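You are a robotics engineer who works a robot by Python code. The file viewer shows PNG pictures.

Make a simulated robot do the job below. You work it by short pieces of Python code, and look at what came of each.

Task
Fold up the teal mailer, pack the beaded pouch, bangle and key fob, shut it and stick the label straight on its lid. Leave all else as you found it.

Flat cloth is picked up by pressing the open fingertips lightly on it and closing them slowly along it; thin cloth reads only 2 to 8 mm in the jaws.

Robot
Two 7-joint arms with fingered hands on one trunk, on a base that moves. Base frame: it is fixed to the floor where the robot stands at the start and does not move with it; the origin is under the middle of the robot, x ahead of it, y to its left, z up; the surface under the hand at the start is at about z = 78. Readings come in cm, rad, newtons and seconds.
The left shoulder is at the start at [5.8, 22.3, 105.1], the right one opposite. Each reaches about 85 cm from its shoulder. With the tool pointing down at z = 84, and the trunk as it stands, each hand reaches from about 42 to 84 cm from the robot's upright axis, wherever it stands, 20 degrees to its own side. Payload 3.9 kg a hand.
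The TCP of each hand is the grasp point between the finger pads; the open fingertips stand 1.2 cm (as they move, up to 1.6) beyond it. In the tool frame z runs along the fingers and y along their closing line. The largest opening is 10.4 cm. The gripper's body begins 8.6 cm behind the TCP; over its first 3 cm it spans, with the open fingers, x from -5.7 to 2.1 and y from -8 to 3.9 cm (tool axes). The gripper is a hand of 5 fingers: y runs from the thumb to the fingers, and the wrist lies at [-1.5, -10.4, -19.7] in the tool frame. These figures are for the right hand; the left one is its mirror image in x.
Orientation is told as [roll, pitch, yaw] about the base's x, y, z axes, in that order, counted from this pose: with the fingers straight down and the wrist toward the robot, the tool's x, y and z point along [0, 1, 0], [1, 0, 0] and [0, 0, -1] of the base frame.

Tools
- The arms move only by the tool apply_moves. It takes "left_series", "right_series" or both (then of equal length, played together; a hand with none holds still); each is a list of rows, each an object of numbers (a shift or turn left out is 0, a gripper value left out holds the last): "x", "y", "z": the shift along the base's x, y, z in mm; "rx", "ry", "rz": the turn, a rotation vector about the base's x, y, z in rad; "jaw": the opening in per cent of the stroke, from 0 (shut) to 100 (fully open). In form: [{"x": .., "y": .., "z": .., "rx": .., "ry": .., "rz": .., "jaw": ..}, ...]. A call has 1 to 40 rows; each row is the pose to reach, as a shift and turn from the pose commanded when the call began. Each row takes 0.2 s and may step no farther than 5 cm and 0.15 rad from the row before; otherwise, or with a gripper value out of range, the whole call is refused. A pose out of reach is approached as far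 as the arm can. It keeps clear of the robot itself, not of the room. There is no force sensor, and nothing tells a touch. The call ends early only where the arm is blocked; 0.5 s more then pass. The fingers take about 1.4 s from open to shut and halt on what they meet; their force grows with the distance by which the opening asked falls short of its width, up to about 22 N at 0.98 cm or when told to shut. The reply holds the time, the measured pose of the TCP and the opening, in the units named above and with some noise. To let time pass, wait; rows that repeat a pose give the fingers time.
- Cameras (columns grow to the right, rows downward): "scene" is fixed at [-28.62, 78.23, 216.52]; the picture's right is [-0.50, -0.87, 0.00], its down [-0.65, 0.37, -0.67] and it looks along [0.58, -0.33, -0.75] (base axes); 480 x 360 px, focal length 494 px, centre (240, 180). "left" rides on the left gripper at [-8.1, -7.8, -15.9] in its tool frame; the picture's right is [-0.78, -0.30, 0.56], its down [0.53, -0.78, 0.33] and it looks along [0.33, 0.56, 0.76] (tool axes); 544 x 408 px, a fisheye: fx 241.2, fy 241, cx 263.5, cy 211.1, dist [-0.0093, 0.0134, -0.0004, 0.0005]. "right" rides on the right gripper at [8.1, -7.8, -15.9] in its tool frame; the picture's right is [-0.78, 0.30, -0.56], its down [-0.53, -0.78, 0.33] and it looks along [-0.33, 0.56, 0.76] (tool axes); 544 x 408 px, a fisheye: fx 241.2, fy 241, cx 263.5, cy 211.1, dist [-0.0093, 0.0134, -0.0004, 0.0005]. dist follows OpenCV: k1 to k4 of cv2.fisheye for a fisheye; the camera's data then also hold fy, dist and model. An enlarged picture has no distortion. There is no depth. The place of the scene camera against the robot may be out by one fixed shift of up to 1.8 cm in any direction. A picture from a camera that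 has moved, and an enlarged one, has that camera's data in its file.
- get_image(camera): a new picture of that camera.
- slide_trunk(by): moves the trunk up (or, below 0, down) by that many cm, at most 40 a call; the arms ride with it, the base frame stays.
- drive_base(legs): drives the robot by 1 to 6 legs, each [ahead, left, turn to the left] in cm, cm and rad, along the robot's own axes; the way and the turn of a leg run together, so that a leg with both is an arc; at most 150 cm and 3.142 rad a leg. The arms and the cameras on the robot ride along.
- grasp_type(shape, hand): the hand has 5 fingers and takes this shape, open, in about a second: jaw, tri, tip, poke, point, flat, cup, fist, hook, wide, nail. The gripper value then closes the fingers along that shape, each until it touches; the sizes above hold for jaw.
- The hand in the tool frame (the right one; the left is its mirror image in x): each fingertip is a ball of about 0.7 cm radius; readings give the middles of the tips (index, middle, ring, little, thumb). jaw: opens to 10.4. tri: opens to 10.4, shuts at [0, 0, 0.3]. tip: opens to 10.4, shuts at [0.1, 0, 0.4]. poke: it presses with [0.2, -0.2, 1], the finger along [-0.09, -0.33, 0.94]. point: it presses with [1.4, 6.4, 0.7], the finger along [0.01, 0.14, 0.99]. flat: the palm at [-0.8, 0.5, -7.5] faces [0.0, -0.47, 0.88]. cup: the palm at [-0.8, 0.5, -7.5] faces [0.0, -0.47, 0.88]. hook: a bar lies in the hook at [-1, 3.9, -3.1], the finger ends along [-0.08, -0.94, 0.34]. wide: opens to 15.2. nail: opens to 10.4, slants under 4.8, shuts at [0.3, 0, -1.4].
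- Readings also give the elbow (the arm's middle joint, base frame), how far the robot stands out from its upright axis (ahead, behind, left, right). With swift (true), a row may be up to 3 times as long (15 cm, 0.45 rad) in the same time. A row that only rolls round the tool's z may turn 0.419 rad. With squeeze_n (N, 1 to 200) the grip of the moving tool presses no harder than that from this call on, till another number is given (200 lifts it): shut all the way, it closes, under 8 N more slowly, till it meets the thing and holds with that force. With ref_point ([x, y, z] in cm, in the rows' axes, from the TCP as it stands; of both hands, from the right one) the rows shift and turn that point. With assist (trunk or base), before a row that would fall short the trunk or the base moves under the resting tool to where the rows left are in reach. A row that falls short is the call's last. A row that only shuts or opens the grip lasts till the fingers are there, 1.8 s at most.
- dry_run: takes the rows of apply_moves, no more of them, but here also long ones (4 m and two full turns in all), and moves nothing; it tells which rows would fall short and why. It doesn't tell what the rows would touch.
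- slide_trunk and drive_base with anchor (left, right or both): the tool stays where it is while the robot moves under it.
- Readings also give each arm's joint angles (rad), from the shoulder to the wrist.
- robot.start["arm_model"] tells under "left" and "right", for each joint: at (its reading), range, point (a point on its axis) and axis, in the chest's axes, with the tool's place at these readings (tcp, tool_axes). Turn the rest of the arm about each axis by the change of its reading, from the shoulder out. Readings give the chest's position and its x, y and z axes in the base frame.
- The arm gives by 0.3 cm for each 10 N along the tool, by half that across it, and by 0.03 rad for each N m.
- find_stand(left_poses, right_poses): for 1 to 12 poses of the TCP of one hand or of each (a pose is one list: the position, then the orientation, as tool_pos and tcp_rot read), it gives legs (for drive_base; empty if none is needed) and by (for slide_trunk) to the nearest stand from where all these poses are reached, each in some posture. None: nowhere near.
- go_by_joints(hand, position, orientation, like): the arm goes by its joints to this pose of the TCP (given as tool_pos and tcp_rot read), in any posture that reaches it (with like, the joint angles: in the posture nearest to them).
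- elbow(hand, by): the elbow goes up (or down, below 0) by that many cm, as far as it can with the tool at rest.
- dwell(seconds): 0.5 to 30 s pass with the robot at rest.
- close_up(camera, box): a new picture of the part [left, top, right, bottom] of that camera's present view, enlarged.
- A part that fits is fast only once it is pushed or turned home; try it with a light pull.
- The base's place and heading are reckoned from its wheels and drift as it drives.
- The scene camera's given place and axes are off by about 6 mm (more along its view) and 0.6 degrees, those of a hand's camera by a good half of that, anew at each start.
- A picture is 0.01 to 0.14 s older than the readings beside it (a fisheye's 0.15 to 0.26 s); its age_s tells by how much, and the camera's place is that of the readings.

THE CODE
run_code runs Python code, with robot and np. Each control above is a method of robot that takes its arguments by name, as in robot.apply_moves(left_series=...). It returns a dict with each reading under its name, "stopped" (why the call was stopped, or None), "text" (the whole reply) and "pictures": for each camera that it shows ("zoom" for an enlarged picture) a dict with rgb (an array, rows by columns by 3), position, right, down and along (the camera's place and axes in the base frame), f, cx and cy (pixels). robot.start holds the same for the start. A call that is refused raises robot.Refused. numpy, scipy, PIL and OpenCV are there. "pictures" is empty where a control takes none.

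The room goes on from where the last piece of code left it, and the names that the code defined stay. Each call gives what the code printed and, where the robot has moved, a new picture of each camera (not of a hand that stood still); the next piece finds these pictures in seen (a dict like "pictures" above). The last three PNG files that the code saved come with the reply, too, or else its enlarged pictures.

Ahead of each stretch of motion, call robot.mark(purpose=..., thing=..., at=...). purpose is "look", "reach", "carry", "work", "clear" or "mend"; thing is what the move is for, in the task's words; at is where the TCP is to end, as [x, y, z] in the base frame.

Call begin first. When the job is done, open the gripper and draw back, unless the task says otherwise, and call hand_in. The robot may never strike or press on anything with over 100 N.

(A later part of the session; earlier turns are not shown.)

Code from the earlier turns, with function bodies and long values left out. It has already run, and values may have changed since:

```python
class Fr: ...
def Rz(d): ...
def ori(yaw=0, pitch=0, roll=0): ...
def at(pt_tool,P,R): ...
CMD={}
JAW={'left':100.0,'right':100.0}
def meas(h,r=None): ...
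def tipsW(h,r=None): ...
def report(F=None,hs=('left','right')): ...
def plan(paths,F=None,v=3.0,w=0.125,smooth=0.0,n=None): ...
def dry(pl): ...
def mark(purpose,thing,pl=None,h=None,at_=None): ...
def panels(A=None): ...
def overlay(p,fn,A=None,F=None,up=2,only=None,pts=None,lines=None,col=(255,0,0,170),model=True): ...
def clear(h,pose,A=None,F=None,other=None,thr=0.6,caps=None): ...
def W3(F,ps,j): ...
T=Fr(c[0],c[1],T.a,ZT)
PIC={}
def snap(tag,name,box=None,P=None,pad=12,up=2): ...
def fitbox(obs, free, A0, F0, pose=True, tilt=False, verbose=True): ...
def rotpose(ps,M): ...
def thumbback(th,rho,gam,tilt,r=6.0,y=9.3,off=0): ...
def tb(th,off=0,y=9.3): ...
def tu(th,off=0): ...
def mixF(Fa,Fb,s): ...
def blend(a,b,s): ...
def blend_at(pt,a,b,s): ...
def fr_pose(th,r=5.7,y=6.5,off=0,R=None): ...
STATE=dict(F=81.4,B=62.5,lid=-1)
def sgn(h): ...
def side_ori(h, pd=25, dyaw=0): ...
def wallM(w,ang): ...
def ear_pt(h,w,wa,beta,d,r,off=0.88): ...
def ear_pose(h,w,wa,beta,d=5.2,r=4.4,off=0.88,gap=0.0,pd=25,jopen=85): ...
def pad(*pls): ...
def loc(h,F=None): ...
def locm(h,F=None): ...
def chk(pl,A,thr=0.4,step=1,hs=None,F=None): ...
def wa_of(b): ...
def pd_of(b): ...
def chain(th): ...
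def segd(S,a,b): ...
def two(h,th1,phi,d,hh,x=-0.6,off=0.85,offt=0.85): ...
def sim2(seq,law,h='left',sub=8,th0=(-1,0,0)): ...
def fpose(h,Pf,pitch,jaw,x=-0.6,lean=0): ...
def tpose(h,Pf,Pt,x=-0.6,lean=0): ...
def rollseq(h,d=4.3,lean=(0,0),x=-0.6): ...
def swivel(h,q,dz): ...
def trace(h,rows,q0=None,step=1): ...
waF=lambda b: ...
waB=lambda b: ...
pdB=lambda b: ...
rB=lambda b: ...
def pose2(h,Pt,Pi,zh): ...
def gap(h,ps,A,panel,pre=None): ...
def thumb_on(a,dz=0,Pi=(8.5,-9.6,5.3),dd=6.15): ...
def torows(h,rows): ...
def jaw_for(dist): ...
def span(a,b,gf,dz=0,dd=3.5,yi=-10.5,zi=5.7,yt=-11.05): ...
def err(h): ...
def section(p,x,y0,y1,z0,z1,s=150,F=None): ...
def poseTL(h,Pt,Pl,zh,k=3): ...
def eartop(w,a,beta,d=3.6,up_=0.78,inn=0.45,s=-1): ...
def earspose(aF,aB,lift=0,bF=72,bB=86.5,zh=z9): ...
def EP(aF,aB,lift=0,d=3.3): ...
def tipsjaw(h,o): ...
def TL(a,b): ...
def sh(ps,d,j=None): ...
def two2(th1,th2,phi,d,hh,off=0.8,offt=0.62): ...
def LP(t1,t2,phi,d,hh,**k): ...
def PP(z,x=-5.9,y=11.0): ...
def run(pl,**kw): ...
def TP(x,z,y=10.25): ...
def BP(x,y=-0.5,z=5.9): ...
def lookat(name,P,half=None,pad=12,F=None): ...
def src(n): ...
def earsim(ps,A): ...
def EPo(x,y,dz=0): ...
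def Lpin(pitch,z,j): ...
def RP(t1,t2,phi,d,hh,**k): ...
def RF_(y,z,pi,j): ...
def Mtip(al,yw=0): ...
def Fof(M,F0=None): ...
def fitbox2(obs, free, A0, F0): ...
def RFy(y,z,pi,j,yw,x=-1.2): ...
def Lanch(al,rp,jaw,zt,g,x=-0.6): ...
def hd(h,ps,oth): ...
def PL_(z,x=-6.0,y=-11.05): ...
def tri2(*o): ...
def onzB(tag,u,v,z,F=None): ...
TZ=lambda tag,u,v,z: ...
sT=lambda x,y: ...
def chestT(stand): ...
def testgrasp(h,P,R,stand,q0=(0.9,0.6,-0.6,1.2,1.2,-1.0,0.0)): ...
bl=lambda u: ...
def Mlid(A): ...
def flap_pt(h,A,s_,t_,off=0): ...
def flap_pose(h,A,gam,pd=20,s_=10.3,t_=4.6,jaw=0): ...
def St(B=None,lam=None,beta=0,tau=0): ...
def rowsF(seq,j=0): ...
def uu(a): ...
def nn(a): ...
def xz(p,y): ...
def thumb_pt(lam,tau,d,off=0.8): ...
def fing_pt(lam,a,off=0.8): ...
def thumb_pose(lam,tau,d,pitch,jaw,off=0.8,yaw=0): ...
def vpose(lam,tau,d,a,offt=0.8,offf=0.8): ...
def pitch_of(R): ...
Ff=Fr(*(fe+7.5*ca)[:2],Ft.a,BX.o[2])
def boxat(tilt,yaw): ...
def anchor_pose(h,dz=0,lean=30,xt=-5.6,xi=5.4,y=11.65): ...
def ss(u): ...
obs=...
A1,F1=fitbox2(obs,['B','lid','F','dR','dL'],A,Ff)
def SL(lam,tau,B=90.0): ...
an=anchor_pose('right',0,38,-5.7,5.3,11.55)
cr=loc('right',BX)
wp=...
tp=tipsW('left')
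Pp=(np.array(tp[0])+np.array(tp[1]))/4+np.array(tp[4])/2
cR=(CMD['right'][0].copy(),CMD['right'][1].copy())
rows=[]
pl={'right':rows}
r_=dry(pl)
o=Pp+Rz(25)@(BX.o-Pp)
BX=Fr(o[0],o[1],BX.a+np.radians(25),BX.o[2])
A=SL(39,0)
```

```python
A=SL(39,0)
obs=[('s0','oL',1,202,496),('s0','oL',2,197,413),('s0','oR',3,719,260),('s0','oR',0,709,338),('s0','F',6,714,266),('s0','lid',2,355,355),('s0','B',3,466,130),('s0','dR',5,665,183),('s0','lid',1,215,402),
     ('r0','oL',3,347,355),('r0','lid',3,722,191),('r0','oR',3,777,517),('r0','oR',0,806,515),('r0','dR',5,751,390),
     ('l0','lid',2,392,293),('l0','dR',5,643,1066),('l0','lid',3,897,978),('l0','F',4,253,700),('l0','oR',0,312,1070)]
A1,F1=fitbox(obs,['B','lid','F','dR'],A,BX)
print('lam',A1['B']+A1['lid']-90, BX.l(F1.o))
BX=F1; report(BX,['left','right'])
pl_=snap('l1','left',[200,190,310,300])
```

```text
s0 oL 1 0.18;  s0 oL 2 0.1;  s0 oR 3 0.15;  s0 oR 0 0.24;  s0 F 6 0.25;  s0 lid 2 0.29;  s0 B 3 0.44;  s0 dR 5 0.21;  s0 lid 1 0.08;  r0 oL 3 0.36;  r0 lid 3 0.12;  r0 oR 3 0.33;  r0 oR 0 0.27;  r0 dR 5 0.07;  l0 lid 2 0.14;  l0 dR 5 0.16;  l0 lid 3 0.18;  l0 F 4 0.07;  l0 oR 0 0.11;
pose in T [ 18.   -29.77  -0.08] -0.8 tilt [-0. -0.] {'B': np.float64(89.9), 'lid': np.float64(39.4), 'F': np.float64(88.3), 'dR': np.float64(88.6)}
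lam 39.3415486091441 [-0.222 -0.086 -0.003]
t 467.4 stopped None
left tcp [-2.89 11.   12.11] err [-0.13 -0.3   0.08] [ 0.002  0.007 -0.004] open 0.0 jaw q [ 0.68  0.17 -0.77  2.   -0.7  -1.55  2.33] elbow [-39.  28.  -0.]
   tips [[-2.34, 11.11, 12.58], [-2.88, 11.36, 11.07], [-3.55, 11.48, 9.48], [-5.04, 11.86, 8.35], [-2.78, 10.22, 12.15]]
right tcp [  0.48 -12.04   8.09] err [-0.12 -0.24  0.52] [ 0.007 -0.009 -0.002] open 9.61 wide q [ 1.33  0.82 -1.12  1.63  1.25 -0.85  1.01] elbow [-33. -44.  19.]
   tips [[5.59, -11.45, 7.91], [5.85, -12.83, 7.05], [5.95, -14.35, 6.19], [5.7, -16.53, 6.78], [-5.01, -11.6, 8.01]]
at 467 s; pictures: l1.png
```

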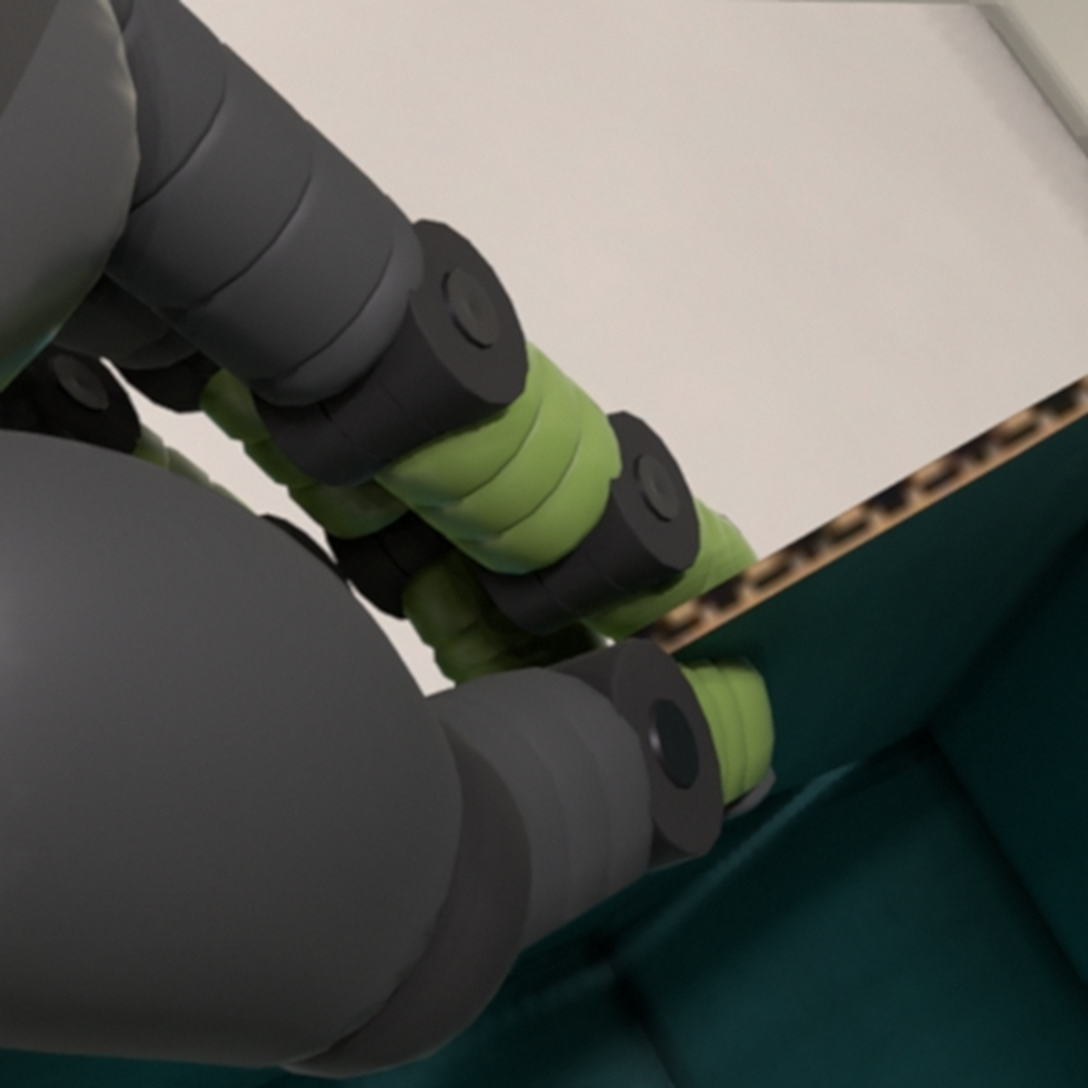

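```python
YF=-1.0
def fpose(lam,tau,d,pitch,jaw,off=0.8,yaw=0,h='left'):
    return at(tipsjaw(h,jaw*0.104)[1],xz(thumb_pt(lam,tau,d,off),YF),ori(yaw,pitch,0))+(jaw,)
cl=loc('left',BX); ml=locm('left',BX); cr=loc('right',BX)
pre=fpose(39,0,9.0,44,70,off=2.6); print(np.round(pre[0],1))
zt=cl[1][:,2]
wp=[(cl[0]+[-0.15,-0.35,0.15],cl[1],26,0.2),
    (cl[0]+[0,-0.35,0.2]-3.4*zt,cl[1],32,1.7),
    (np.array([-9.5,6.5,16.0]),blend(cl,pre,0.35)[1],45,2.5),
    (np.array([-10.8,2.0,21.5]),blend(cl,pre,0.75)[1],62,2.5),
    pre+(2.0,)]
pl=plan({'left':wp},BX,smooth=0.5); N=len(pl['left'])
pl['right']=[(BX.w(cr[0]+np.array([0,0,-0.35])*min(1,(i+1)/2)),CMD['right'][1],JAW['right']) for i in range(N)]
print(N); chk(pl,SL(39,0),thr=0.8,hs=['left'])
for i in range(6): print(np.round(BX.l(pl['left'][i][0]),2),round(pl['left'][i][2]))
q=trace('left',pl['left'],step=2); r_=dry(pl)
# preview of the fold
wpf=[fpose(39+3*u,100*u,5.5-0.9*u,44+16*u,70) for u in np.linspace(0,1,6)]
rows=[W3(BX,x[:2],x[2]) for x in wpf]; q=trace('left',rows,q)
for u,x in zip(np.linspace(0,1,6),rows): print(clear('left',x,SL(39+3*u,100*u),other=pl['right'][-1],thr=1.0))
vs=[(42,58,5.0,3.0),(43,75,4.9,3.0),(45,90,4.7,3.2),(49,102,4.5,3.5),(57,107,4.3,3.8),(68,107,4.2,4.0)]
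def vposeL(lam,tau,d,a,offt=0.8,offf=0.8,y=-1.0):
    t=thumb_pt(lam,tau,d,offt); f=fing_pt(lam,a,offf); e=f-t; e/=np.linalg.norm(e)
    return pose2('left',xz(t,y),xz(f,y-0.6),[e[1],0,-e[0]])
rows=[W3(BX,vposeL(*a)[:2],vposeL(*a)[2]) for a in vs]; q=trace('left',[rows[0]]*3+rows,q)
for a,x in zip(vs,rows): print(round(pitch_of(BX.R.T@x[1])),round(x[2]),clear('left',x,SL(a[0],a[1]),other=pl['right'][-1],thr=1.0))
```

```text
[-8.7 -2.1 24.4]
18
0 left ['dL:td -0.3']
1 left ['dL:td 0.5']
3 left ['dL:td 0.8']
[-2.8  11.21 12.07] 7
[-2.87 11.05 12.14] 19
[-3.5  11.14 12.36] 27
[-4.95 11.58 12.81] 30
[-6.17 11.42 13.34] 33
[-6.99 10.27 13.97] 36
0 0.0 [ 0.64  0.15 -0.73  2.   -0.73 -1.51  2.31] el [-40.  27.  -1.] wr [-24.   7.  16.] 38.0
2 0.0 [ 0.59  0.09 -0.68  2.02 -0.78 -1.48  2.24] el [-41.  25.  -2.] wr [-25.   7.  16.] 37.0
4 0.0 [ 0.52  0.07 -0.66  2.13 -0.82 -1.49  2.12] el [-43.  24.  -3.] wr [-28.   7.  17.] 34.0
6 0.0 [ 0.54  0.05 -0.72  2.18 -0.84 -1.51  1.88] el [-43.  24.  -3.] wr [-30.   6.  18.] 33.0
8 0.0 [ 0.58  0.03 -0.78  2.21 -0.84 -1.54  1.63] el [-42.  23.  -2.] wr [-31.   5.  20.] 32.0
10 0.0 [ 0.65  0.   -0.8   2.23 -0.79 -1.58  1.36] el [-39.  22.  -1.] wr [-32.   4.  22.] 31.0
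12 0.0 [ 0.74 -0.04 -0.82  2.24 -0.72 -1.64  1.09] el [-37.  21.   1.] wr [-32.   3.  25.] 31.0
14 0.0 [ 0.85 -0.08 -0.82  2.2  -0.63 -1.69  0.85] el [-34.  19.   3.] wr [-32.   2.  28.] 32.0
16 0.0 [ 0.98 -0.13 -0.82  2.1  -0.52 -1.72  0.66] el [-31.  18.   6.] wr [-30.  -0.  31.] 35.0
17 0.0 [ 1.02 -0.14 -0.82  2.07 -0.48 -1.72  0.62] el [-31.  18.   7.] wr [-30.  -1.  31.] 36.0
dry 18 every row is in reach
left fingertips at the last pose, as now bent (base frame): [[47.6, 22.0, 102.3], [46.8, 23.5, 102.5], [45.9, 25.0, 102.7], [44.5, 26.0, 103.4], [46.6, 22.2, 101.7]]
right fingertips at the last pose, as now bent (base frame): [[63.5, 20.0, 85.3], [64.3, 18.8, 84.3], [65.0, 17.4, 83.6], [65.7, 15.3, 84.0], [54.0, 15.3, 85.4]]
0 0.0 [ 0.94 -0.08 -0.86  2.06 -0.51 -1.64  0.69] el [-32.  19.   5.] wr [-29.  -1.  28.] 36.0
1 0.0 [ 0.87 -0.04 -0.93  2.1  -0.6  -1.59  0.74] el [-34.  21.   3.] wr [-31.  -1.  25.] 35.0
2 0.0 [ 0.8   0.01 -0.99  2.11 -0.7  -1.52  0.8 ] el [-36.  22.   2.] wr [-32.  -1.  21.] 35.0
3 0.0 [ 0.74  0.05 -1.03  2.09 -0.79 -1.43  0.89] el [-37.  23.   0.] wr [-32.  -1.  18.] 35.0
4 0.0 [ 0.7   0.09 -1.06  2.04 -0.88 -1.35  0.99] el [-38.  25.  -0.] wr [-32.  -1.  15.] 36.0
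5 0.0 [ 0.68  0.12 -1.07  1.97 -0.97 -1.27  1.09] el [-39.  25.  -1.] wr [-30.  -1.  12.] 38.0
['tuck:f0d -0.1']
['tuck:f1d -0.1']
['tuck:f1d -0.1']
['tuck:f1d -0.1']
['tuck:f1d -0.1']
['tuck:f1d -0.1']
0 2.48 [ 1.34 -0.3  -0.36  1.29  0.04 -2.01  0.48] el [-27.  13.  17.] wr [-10.   1.  39.] 53.0
1 2.27 [ 1.35 -0.26 -0.42  1.29  0.13 -2.01  0.53] el [-26.  14.  17.] wr [-10.   1.  39.] 53.0
2 1.79 [ 1.38 -0.21 -0.49  1.29  0.22 -2.01  0.59] el [-26.  16.  18.] wr [-10.   1.  39.] 53.0
3 1.05 [ 1.4  -0.17 -0.55  1.29  0.31 -2.01  0.65] el [-25.  17.  18.] wr [-10.   1.  39.] 53.0
4 0.0 [ 1.32 -0.09 -0.67  1.51  0.27 -1.94  0.74] el [-26.  19.  16.] wr [-14.   1.  36.] 49.0
5 0.0 [ 1.26 -0.01 -0.78  1.66  0.2  -1.85  0.81] el [-26.  22.  14.] wr [-17.   1.  33.] 46.0
6 0.0 [ 1.21  0.05 -0.87  1.76  0.11 -1.77  0.89] el [-27.  24.  12.] wr [-19.   1.  30.] 43.0
7 0.0 [ 1.14  0.11 -0.96  1.85 -0.02 -1.69  0.96] el [-28.  25.  10.] wr [-22.   1.  26.] 41.0
8 0.0 [ 1.05  0.16 -1.07  1.92 -0.22 -1.6   1.05] el [-30.  27.   8.] wr [-24.   1.  21.] 40.0
-11 61 ['lid:f1d -0.1', 'tuck:td -0.1']
0 56 ['lid:f1d -0.1', 'tuck:td -0.1']
10 51 ['lid:f1d -0.1', 'tuck:td -0.1']
18 47 ['lid:f1d -0.1', 'tuck:td -0.1']
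25 45 ['lid:f1d -0.1', 'tuck:td -0.1']
34 45 ['F:td 0.5', 'lid:f1d -0.1', 'tuck:td -0.1']
at 467 s; pictures: scene
```

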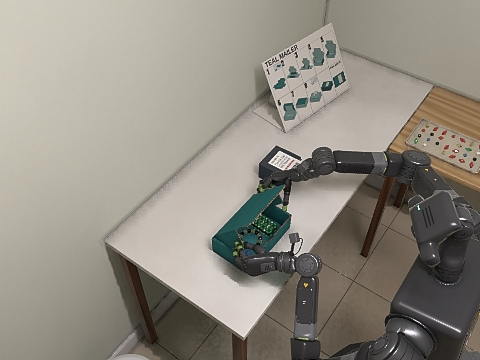

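```python
wp=[(cl[0]+[-0.15,-0.35,0.2],cl[1],28,0.16),
    (cl[0]+[-3.5,-0.3,1.2],cl[1],33,1.7),
    (np.array([-9.8,7.0,16.0]),blend(cl,pre,0.33)[1],45,2.5),
    (np.array([-10.8,2.0,21.5]),blend(cl,pre,0.75)[1],62,2.5),
    pre+(2.0,)]
pl=plan({'left':wp},BX,smooth=0.4); N=len(pl['left'])
pl['right']=[(BX.w(cr[0]+np.array([0,0,-0.35])*min(1,(i+1)/2)),CMD['right'][1],JAW['right']) for i in range(N)]
print(N); chk(pl,SL(39,0),thr=0.8,hs=['left'])
r_=dry(pl)
if 'every row is in reach' in r_['text']:
    mark('reach','tuck flap of the teal mailer',pl,'left')
    r=run(pl); report(BX,['left','right'])
    p=snap('s0','scene',[205,170,315,280]); pr_=snap('r0','right',[0,100,300,400]); pl_=snap('l0','left')
    A=SL(39,0)
    overlay(PIC['s0'],'s0.png',A,BX); overlay(PIC['r0'],'r0.png',A,BX); overlay(PIC['l0'],'l0.png',A,BX)
```

```text
18
0 left ['dL:td -0.3']
1 left ['dL:td 0.3']
dry 18 every row is in reach
left fingertips at the last pose, as now bent (base frame): [[47.6, 22.0, 102.3], [46.8, 23.5, 102.5], [45.9, 25.0, 102.7], [44.5, 26.0, 103.4], [46.6, 22.2, 101.7]]
right fingertips at the last pose, as now bent (base frame): [[63.5, 20.0, 85.3], [64.3, 18.8, 84.3], [65.0, 17.4, 83.6], [65.7, 15.3, 84.0], [54.0, 15.3, 85.4]]
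t 472.1 stopped None
left tcp [-8.58 -2.31 24.49] err [ 0.08 -0.21  0.06] [ 0.005  0.002 -0.001] open 7.24 jaw q [ 1.28  0.05 -1.03  2.07 -0.23 -1.85  0.94] elbow [-26.  24.  14.]
   tips [[-5.18, -2.96, 27.15], [-5.23, -1.2, 27.15], [-5.28, 0.41, 27.48], [-6.25, 1.84, 28.64], [-11.46, -2.24, 21.2]]
right tcp [  0.69 -12.1    7.97] err [ 0.1  -0.29  0.75] [ 0.009 -0.007 -0.003] open 9.44 wide q [ 1.32  0.82 -1.12  1.63  1.25 -0.85  1.01] elbow [-33. -44.  19.]
   tips [[6.1, -11.43, 7.98], [6.17, -12.8, 6.84], [6.16, -14.4, 6.06], [5.91, -16.59, 6.64], [-4.91, -11.66, 7.91]]
at 472 s; pictures: scene, left, s0.png, r0.png, l0.png
```

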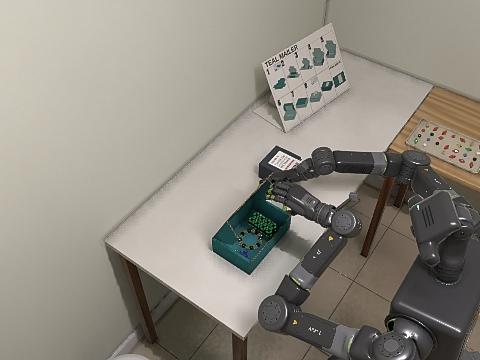

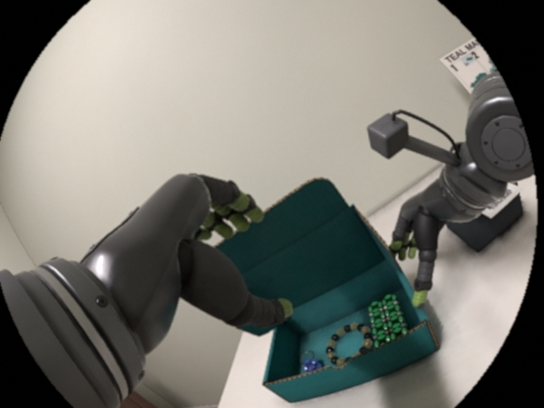

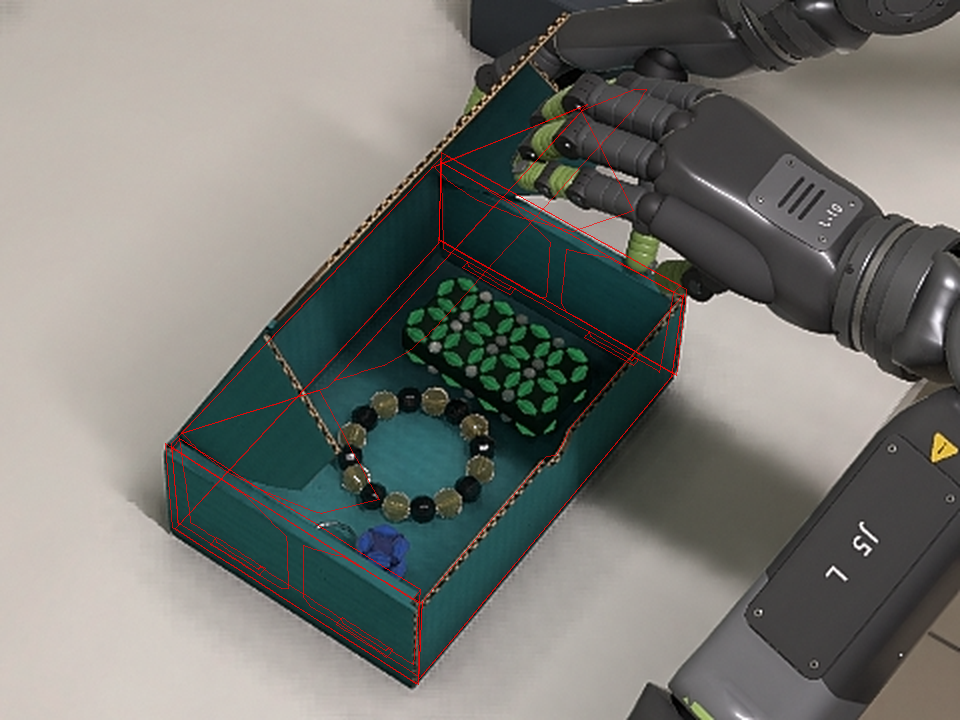

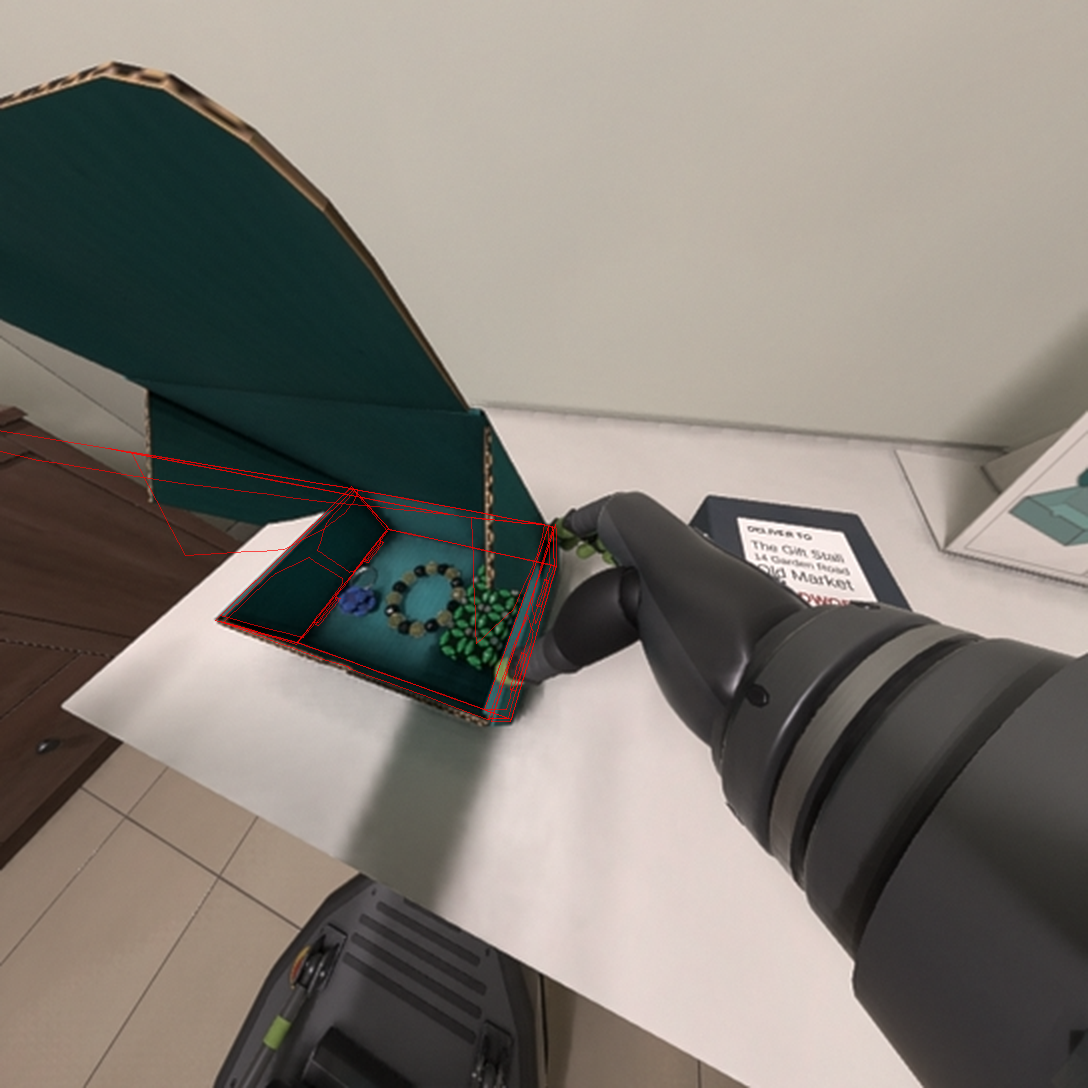

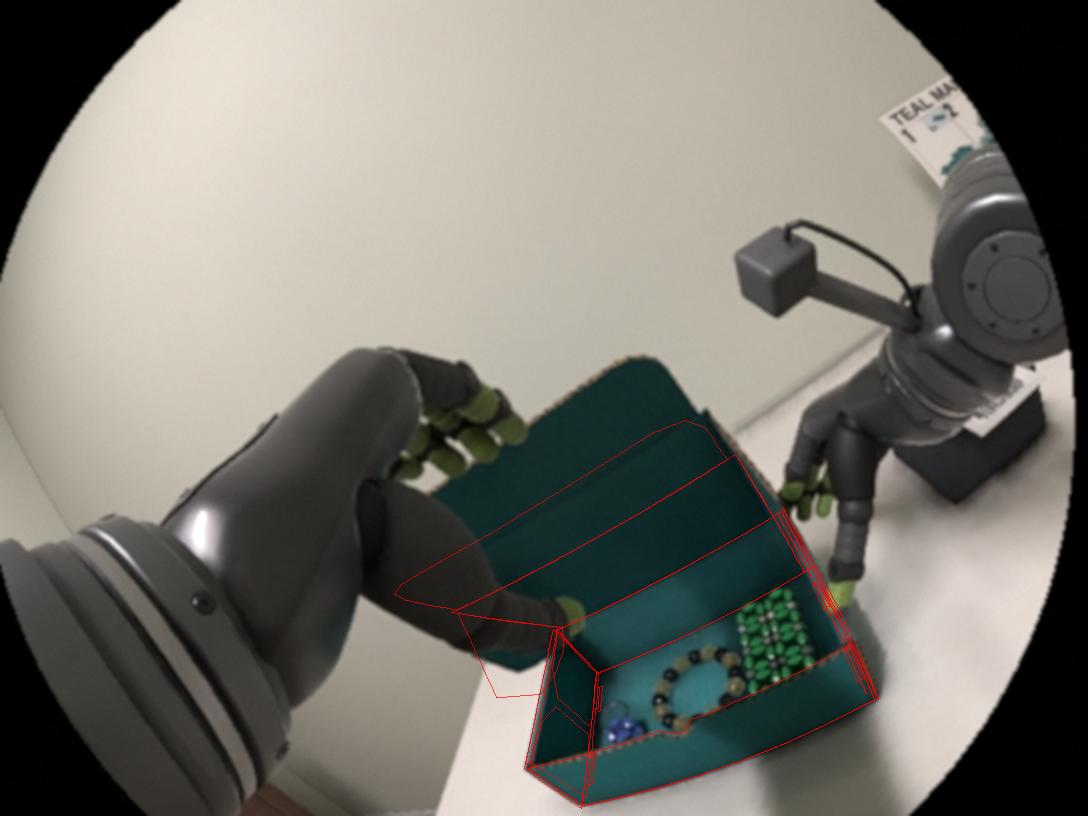

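```python
A=SL(25,0)
obs=[('s0','oL',1,172,528),('s0','oL',2,166,447),('s0','oL',0,413,686),('s0','oL',3,414,603),('s0','oR',3,685,296),('s0','oR',0,675,376),('s0','lid',2,266,331),('s0','lid',1,181,437),
     ('r0','lid',3,481,411),('r0','dR',5,489,588),('r0','dL',5,151,501),('r0','oL',3,218,621),('r0','oR',3,490,727),
     ('l0','lid',3,707,410),('l0','oL',3,526,769),('l0','oR',0,879,698),('l0','oL',0,581,807),('l0','dL',4,517,671)]
obs=obs[:-1]
A1,F1=fitbox(obs,['B','lid','F','dR','dL'],A,BX)
print('lam',A1['B']+A1['lid']-90, BX.l(F1.o))
overlay(PIC['r0'],'r0.png',A1,F1)
p=snap('s1','scene',[215,228,255,258]); overlay(p,'s1.png',A1,F1)
p=snap('l1','left',[340,195,430,295]); overlay(p,'l1.png',A1,F1)
```

```text
s0 oL 1 0.05;  s0 oL 2 0.16;  s0 oL 0 0.14;  s0 oL 3 0.18;  s0 oR 3 0.24;  s0 oR 0 0.06;  s0 lid 2 0.18;  s0 lid 1 0.11;  r0 lid 3 0.17;  r0 dR 5 0.01;  r0 dL 5 0.09;  r0 oL 3 0.2;  r0 oR 3 0.3;  l0 lid 3 0.17;  l0 oL 3 0.21;  l0 oR 0 0.2;  l0 oL 0 0.06;
pose in T [ 18.02 -29.69  -0.08] -1.0 tilt [-0. -0.] {'B': np.float64(90.5), 'lid': np.float64(23.0), 'F': np.float64(89.0), 'dR': np.float64(81.3), 'dL': np.float64(83.6)}
lam 23.531914744916264 [ 0.018  0.079 -0.003]
at 472 s; pictures: r0.png, s1.png, l1.png
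```

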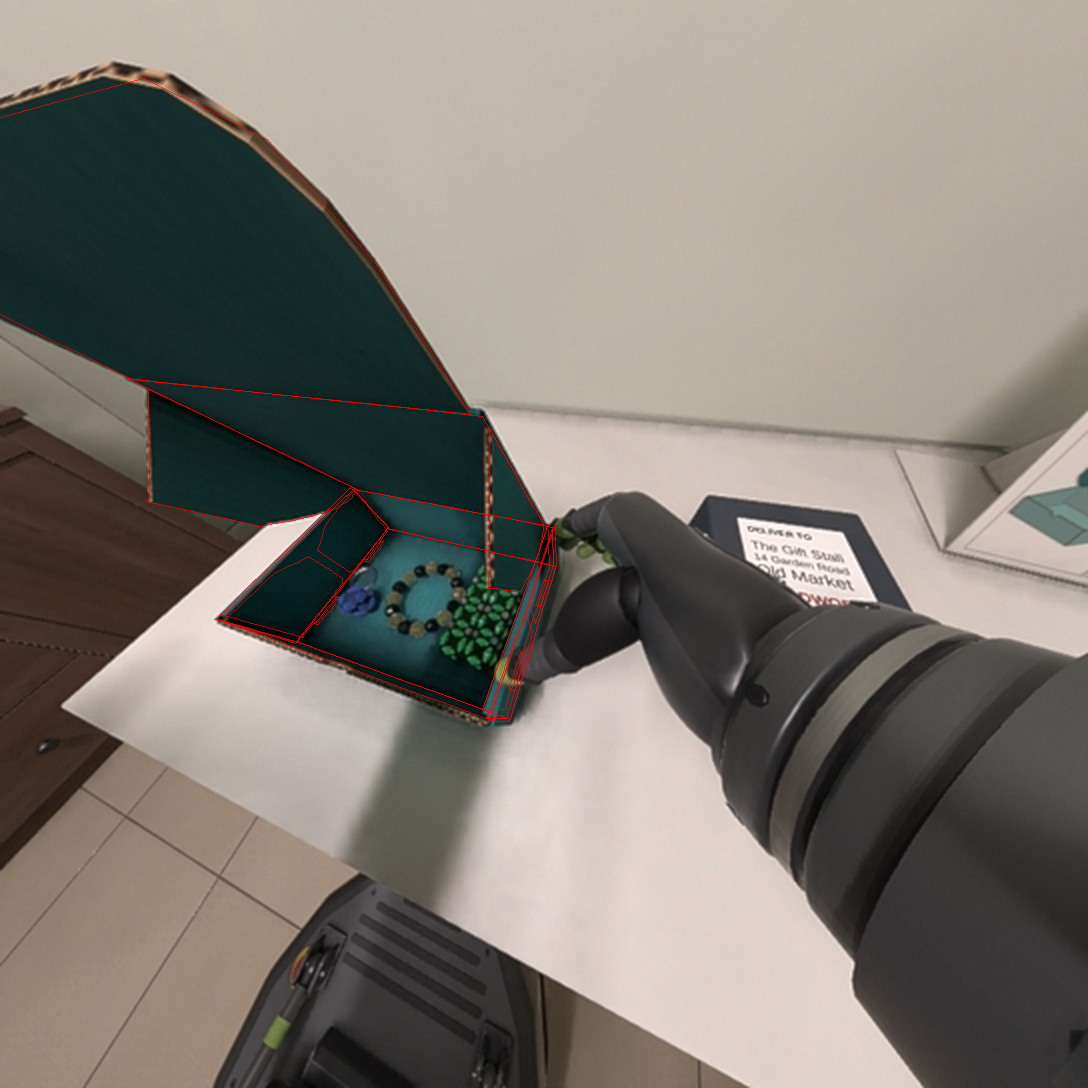

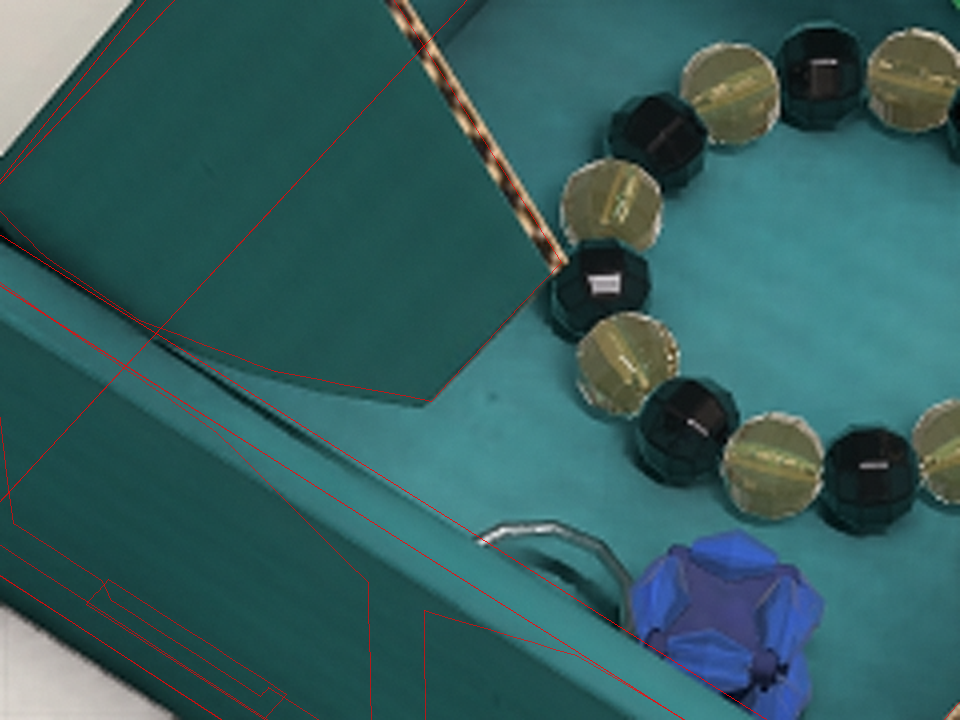

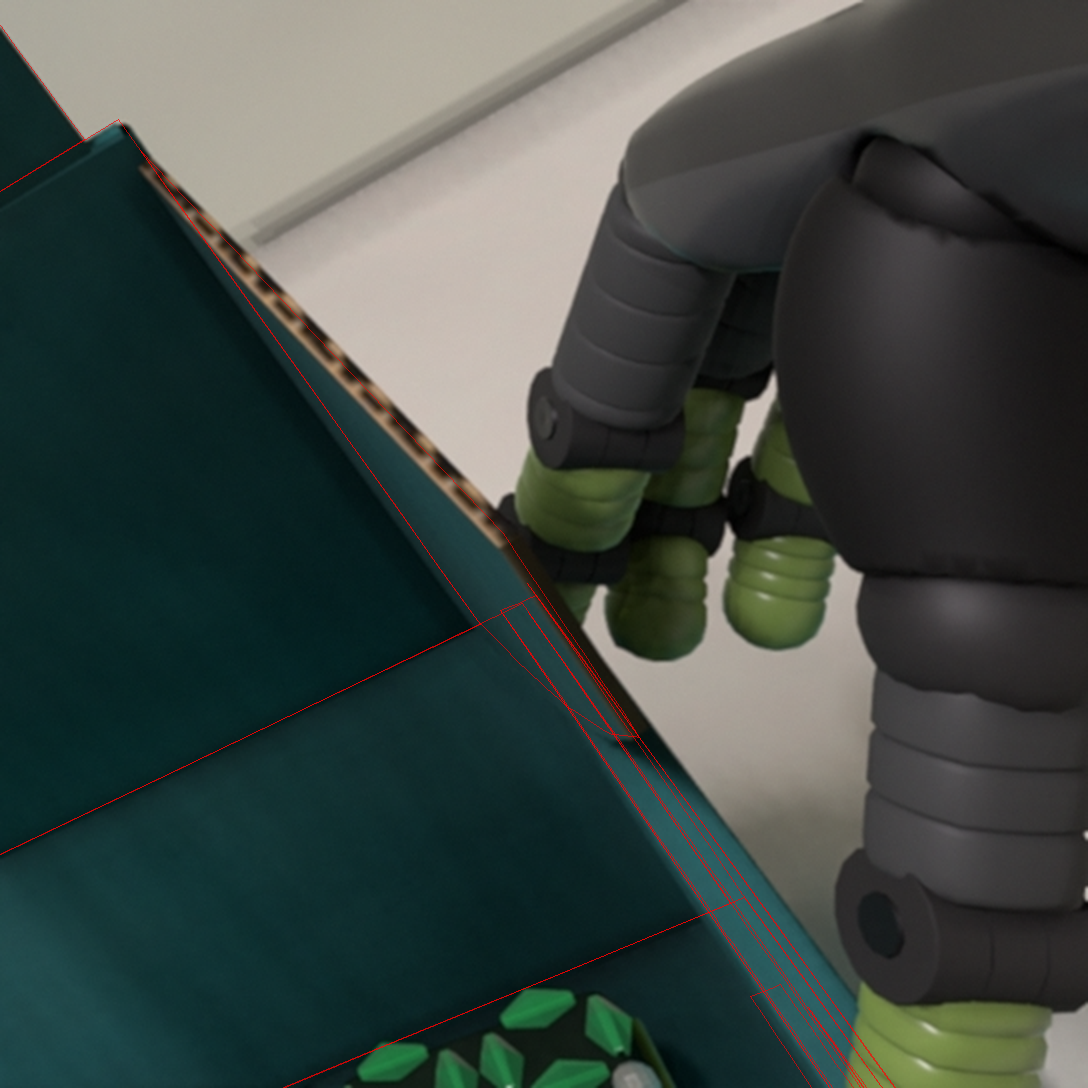

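```python
BX=F1; STATE.update(B=90.3,lid=23.2)
def SL(lam,tau,B=90.3): return St(B=B,lam=lam,beta=88.6 if lam>30 else 84,tau=tau)
HH=np.array([7.46,7.25]); YP=-2.0
def ppose(lam,tau,pitch,jaw=0,d=5.0): return at([0,0,0.35],xz(thumb_pt(lam,tau,d,0),YP),ori(0,pitch,0))+(jaw,)
g=ppose(23.5,0,44,22); print(np.round(g[0],2))
wp=[(g[0]+[-3.6,0,2.0],g[1],60,2.4),(g[0]+[-0.9,0,1.7],g[1],40,2.0),g+(1.2,)]
plP=plan({'left':wp},BX,smooth=0.4); print(len(plP['left'])); chk(plP,SL(23.5,0),thr=0.9)
q=trace('left',plP['left'],step=2); r_=dry(plP)
seqT=[]
for u in np.linspace(0,1,15)[1:]:
    u=0.5*u+0.5*ss(u)
    seqT.append((23.5+10.5*min(1,u*2.5),92*u,44+44*u**1.3))
rows=[W3(BX,ppose(*a)[:2],0) for a in seqT]; q=trace('left',rows,q,step=3)
for a,x in list(zip(seqT,rows))[::2]+[(seqT[-1],rows[-1])]: print(np.round(a),np.round(BX.l(x[0]),1),clear('left',x,SL(a[0],a[1]),other=(*meas('right'),JAW['right']),thr=1.5))
```

```text
[-0.56 -2.   25.38]
7
6 left ['tuck:f3d 0.6']
0 0.0 [ 1.28  0.06 -1.    2.05 -0.22 -1.82  0.93] el [-26.  23.  14.] wr [-29.  -1.  32.] 36.0
2 0.0 [ 1.33  0.05 -0.94  1.93 -0.16 -1.73  0.9 ] el [-26.  23.  15.] wr [-25.  -1.  34.] 39.0
4 0.0 [ 1.34  0.06 -0.93  1.84 -0.15 -1.63  0.91] el [-26.  24.  16.] wr [-23.  -1.  34.] 41.0
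6 0.0 [ 1.32  0.08 -0.95  1.82 -0.16 -1.59  0.94] el [-26.  24.  15.] wr [-22.  -1.  32.] 42.0
dry 7 every row is in reach
left fingertips at the last pose, as now bent (base frame): [[57.6, 26.7, 106.0], [56.9, 28.2, 106.0], [56.1, 29.7, 106.3], [54.6, 30.6, 107.5], [51.5, 24.7, 100.1]]
0 0.0 [ 1.3   0.08 -0.96  1.85 -0.18 -1.6   0.95] el [-26.  24.  15.] wr [-23.  -1.  32.] 41.0
3 0.0 [ 1.21  0.12 -1.05  1.97 -0.36 -1.6   1.  ] el [-27.  25.  12.] wr [-26.  -1.  27.] 38.0
6 0.0 [ 1.07  0.17 -1.17  2.02 -0.68 -1.49  1.11] el [-30.  27.   8.] wr [-28.  -1.  20.] 37.0
9 0.0 [ 0.96  0.21 -1.24  1.92 -1.03 -1.34  1.31] el [-33.  28.   5.] wr [-28.  -1.  13.] 39.0
12 0.0 [ 0.9   0.22 -1.28  1.77 -1.33 -1.28  1.54] el [-34.  28.   4.] wr [-26.  -1.   8.] 43.0
13 0.0 [ 0.89  0.22 -1.28  1.73 -1.4  -1.27  1.6 ] el [-34.  28.   4.] wr [-25.  -1.   7.] 44.0
[25.  4. 45.] [-1.2 -2.  25.1] ['tuck:f3d -0.3']
[28. 15. 48.] [-3.  -2.  23.9] ['tuck:f1d -0.2']
[32. 30. 54.] [-4.9 -2.  22.1] ['tuck:f1d -0.2']
[34. 46. 62.] [-5.9 -2.  20.3] ['tuck:f1d -0.2']
[34. 62. 70.] [-5.9 -2.  18.9] ['tuck:f0d -0.3']
[34. 77. 79.] [-5.7 -2.  17.6] ['tuck:f0d -0.3']
[34. 88. 86.] [-5.2 -2.  16.6] ['tuck:f0d -0.4']
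[34. 92. 88.] [-5.  -2.  16.3] ['tuck:td -0.4']
at 472 s; pictures: scene
```

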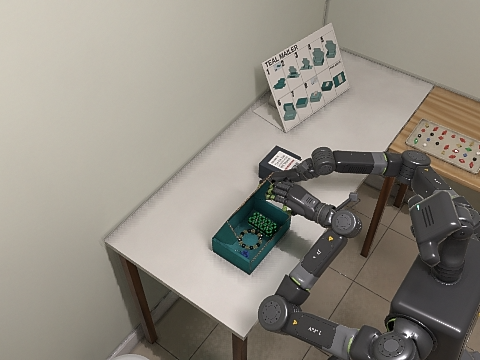

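```python
plP['left'].append((plP['left'][-1][0],plP['left'][-1][1],0.0))
mark('reach','tuck flap of the teal mailer',plP,'left')
r=run(plP,squeeze_n=12); report(BX,['left','right'])
p=snap('s0','scene',[205,170,315,280]); pl_=snap('l0','left',[160,150,460,408])
A=SL(23.5,0)
overlay(PIC['s0'],'s0.png',A,BX); overlay(PIC['l0'],'l0.png',A,BX)
```

```text
t 475.3 stopped None
left tcp [-0.44 -2.15 25.34] err [ 0.12 -0.15 -0.04] [0.008 0.004 0.002] open 0.26 jaw q [ 1.32  0.06 -0.96  1.81 -0.16 -1.61  0.93] elbow [-26.  24.  15.]
   tips [[0.19, -2.7, 25.46], [0.22, -1.03, 25.51], [0.01, 0.58, 25.72], [-0.63, 2.1, 26.74], [-0.94, -2.16, 24.48]]
right tcp [  0.72 -12.17   7.96] err [ 0.1  -0.29  0.74] [ 0.009 -0.007 -0.003] open 9.44 wide q [ 1.33  0.82 -1.12  1.63  1.25 -0.85  1.01] elbow [-33. -44.  19.]
   tips [[6.12, -11.49, 7.97], [6.2, -12.85, 6.83], [6.2, -14.46, 6.05], [5.95, -16.65, 6.64], [-4.89, -11.76, 7.91]]
at 475 s; pictures: scene, left, s0.png, l0.png
```

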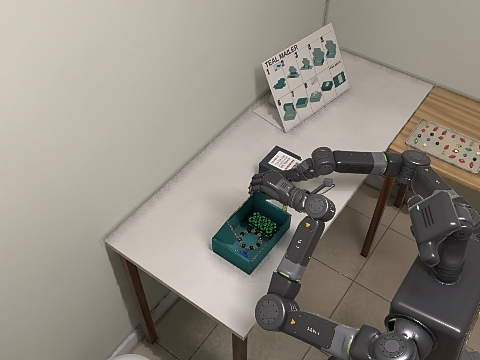

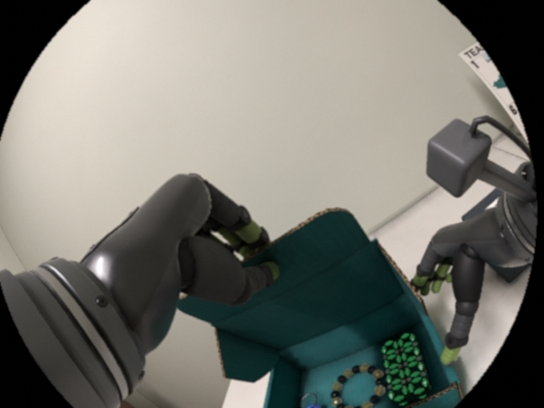

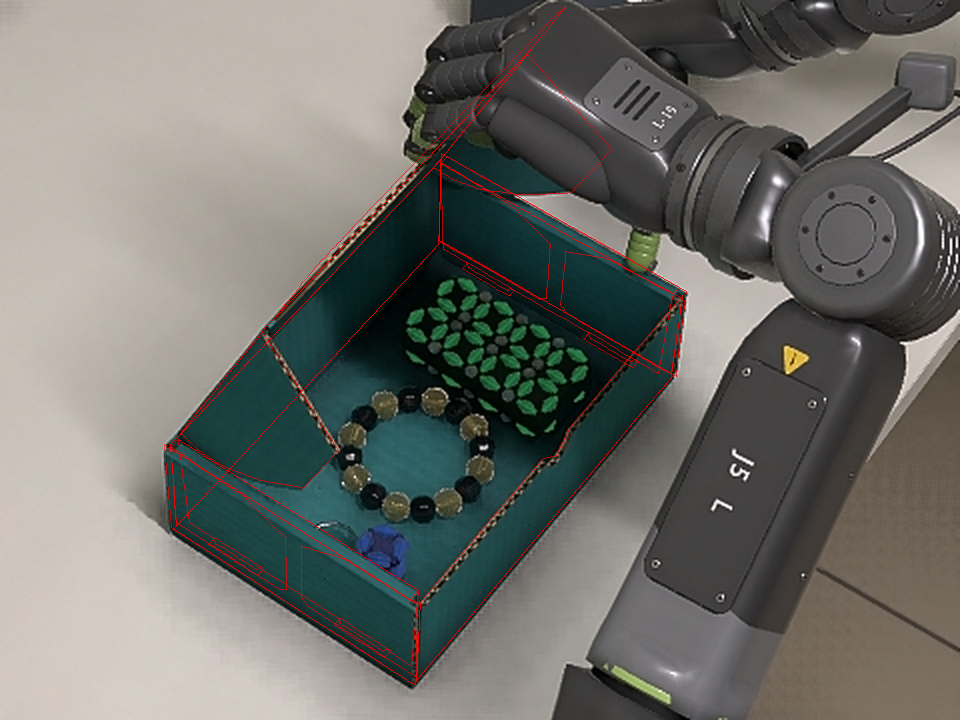

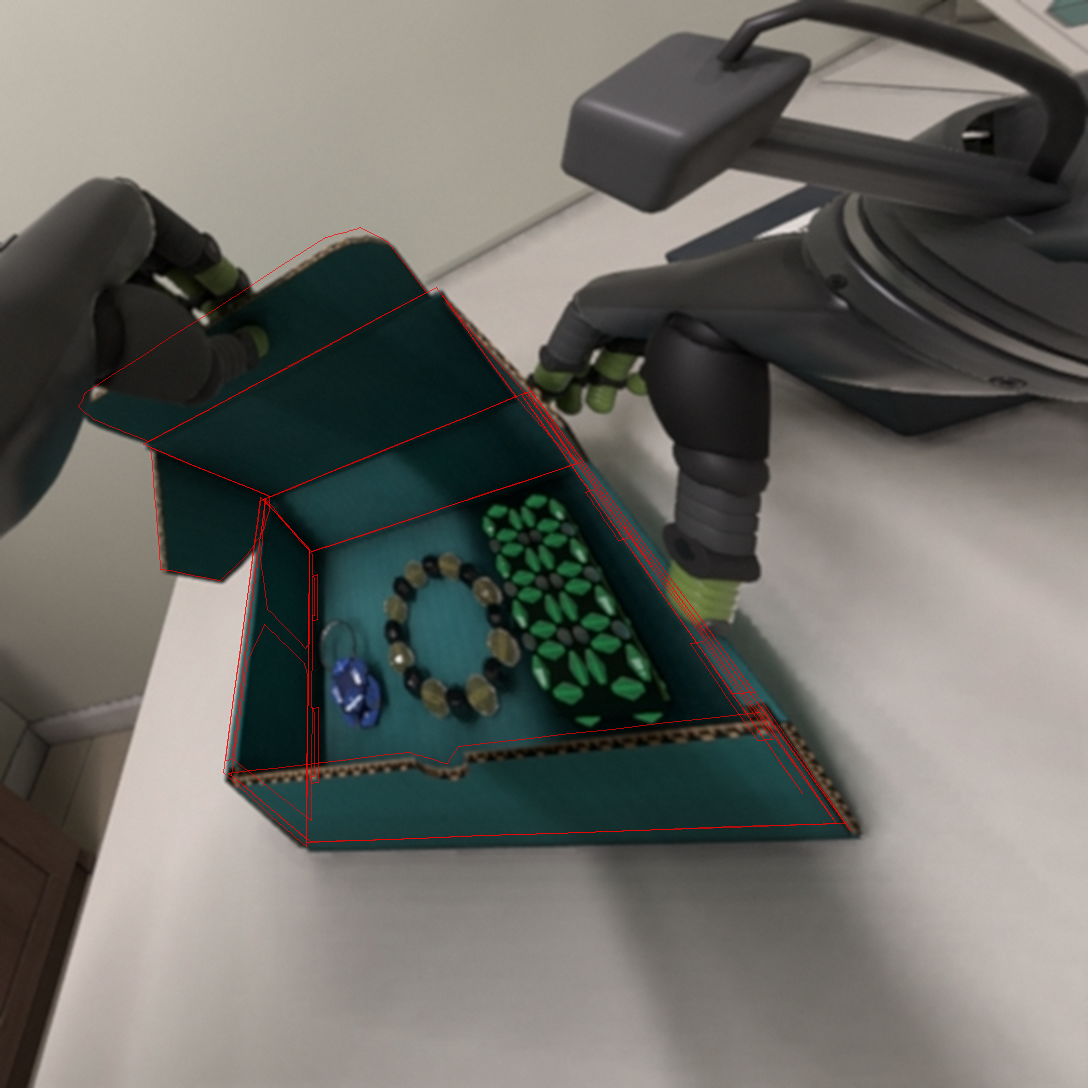

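```python
rowsT=[W3(BX,ppose(*a)[:2],0) for a in seqT]
pl={'left':rowsT[:7]}
mark('work','crease the tuck flap of the teal mailer',{'left':rowsT},'left')
r=run(pl); report(BX,['left','right'])
p=snap('s0','scene',[205,170,315,280]); pr_=snap('r0','right',[0,100,300,400]); pl_=snap('l0','left')
A=SL(*seqT[6][:2])
overlay(PIC['s0'],'s0.png',A,BX); overlay(PIC['r0'],'r0.png',A,BX); overlay(PIC['l0'],'l0.png',A,BX)
```

```text
t 477.2 stopped None
left tcp [-5.92 -2.01 20.59] err [-0.04 -0.01  0.29] [ 0.003 -0.007  0.007] open 0.09 jaw q [ 1.15  0.19 -1.24  2.01 -0.64 -1.56  1.17] elbow [-29.  28.  10.]
   tips [[-5.22, -2.57, 20.95], [-5.31, -0.82, 21.02], [-5.7, 0.66, 21.09], [-6.88, 2.28, 21.56], [-6.1, -1.97, 19.84]]
right tcp [  0.64 -12.07   7.76] err [ 0.03 -0.19  0.54] [0.006 0.001 0.001] open 9.5 wide q [ 1.32  0.82 -1.12  1.62  1.26 -0.86  0.99] elbow [-33. -44.  19.]
   tips [[6.18, -11.32, 7.77], [6.12, -12.74, 6.59], [6.11, -14.34, 5.81], [5.88, -16.53, 6.41], [-5.05, -11.57, 7.98]]
at 477 s; pictures: scene, left, s0.png, r0.png, l0.png
```

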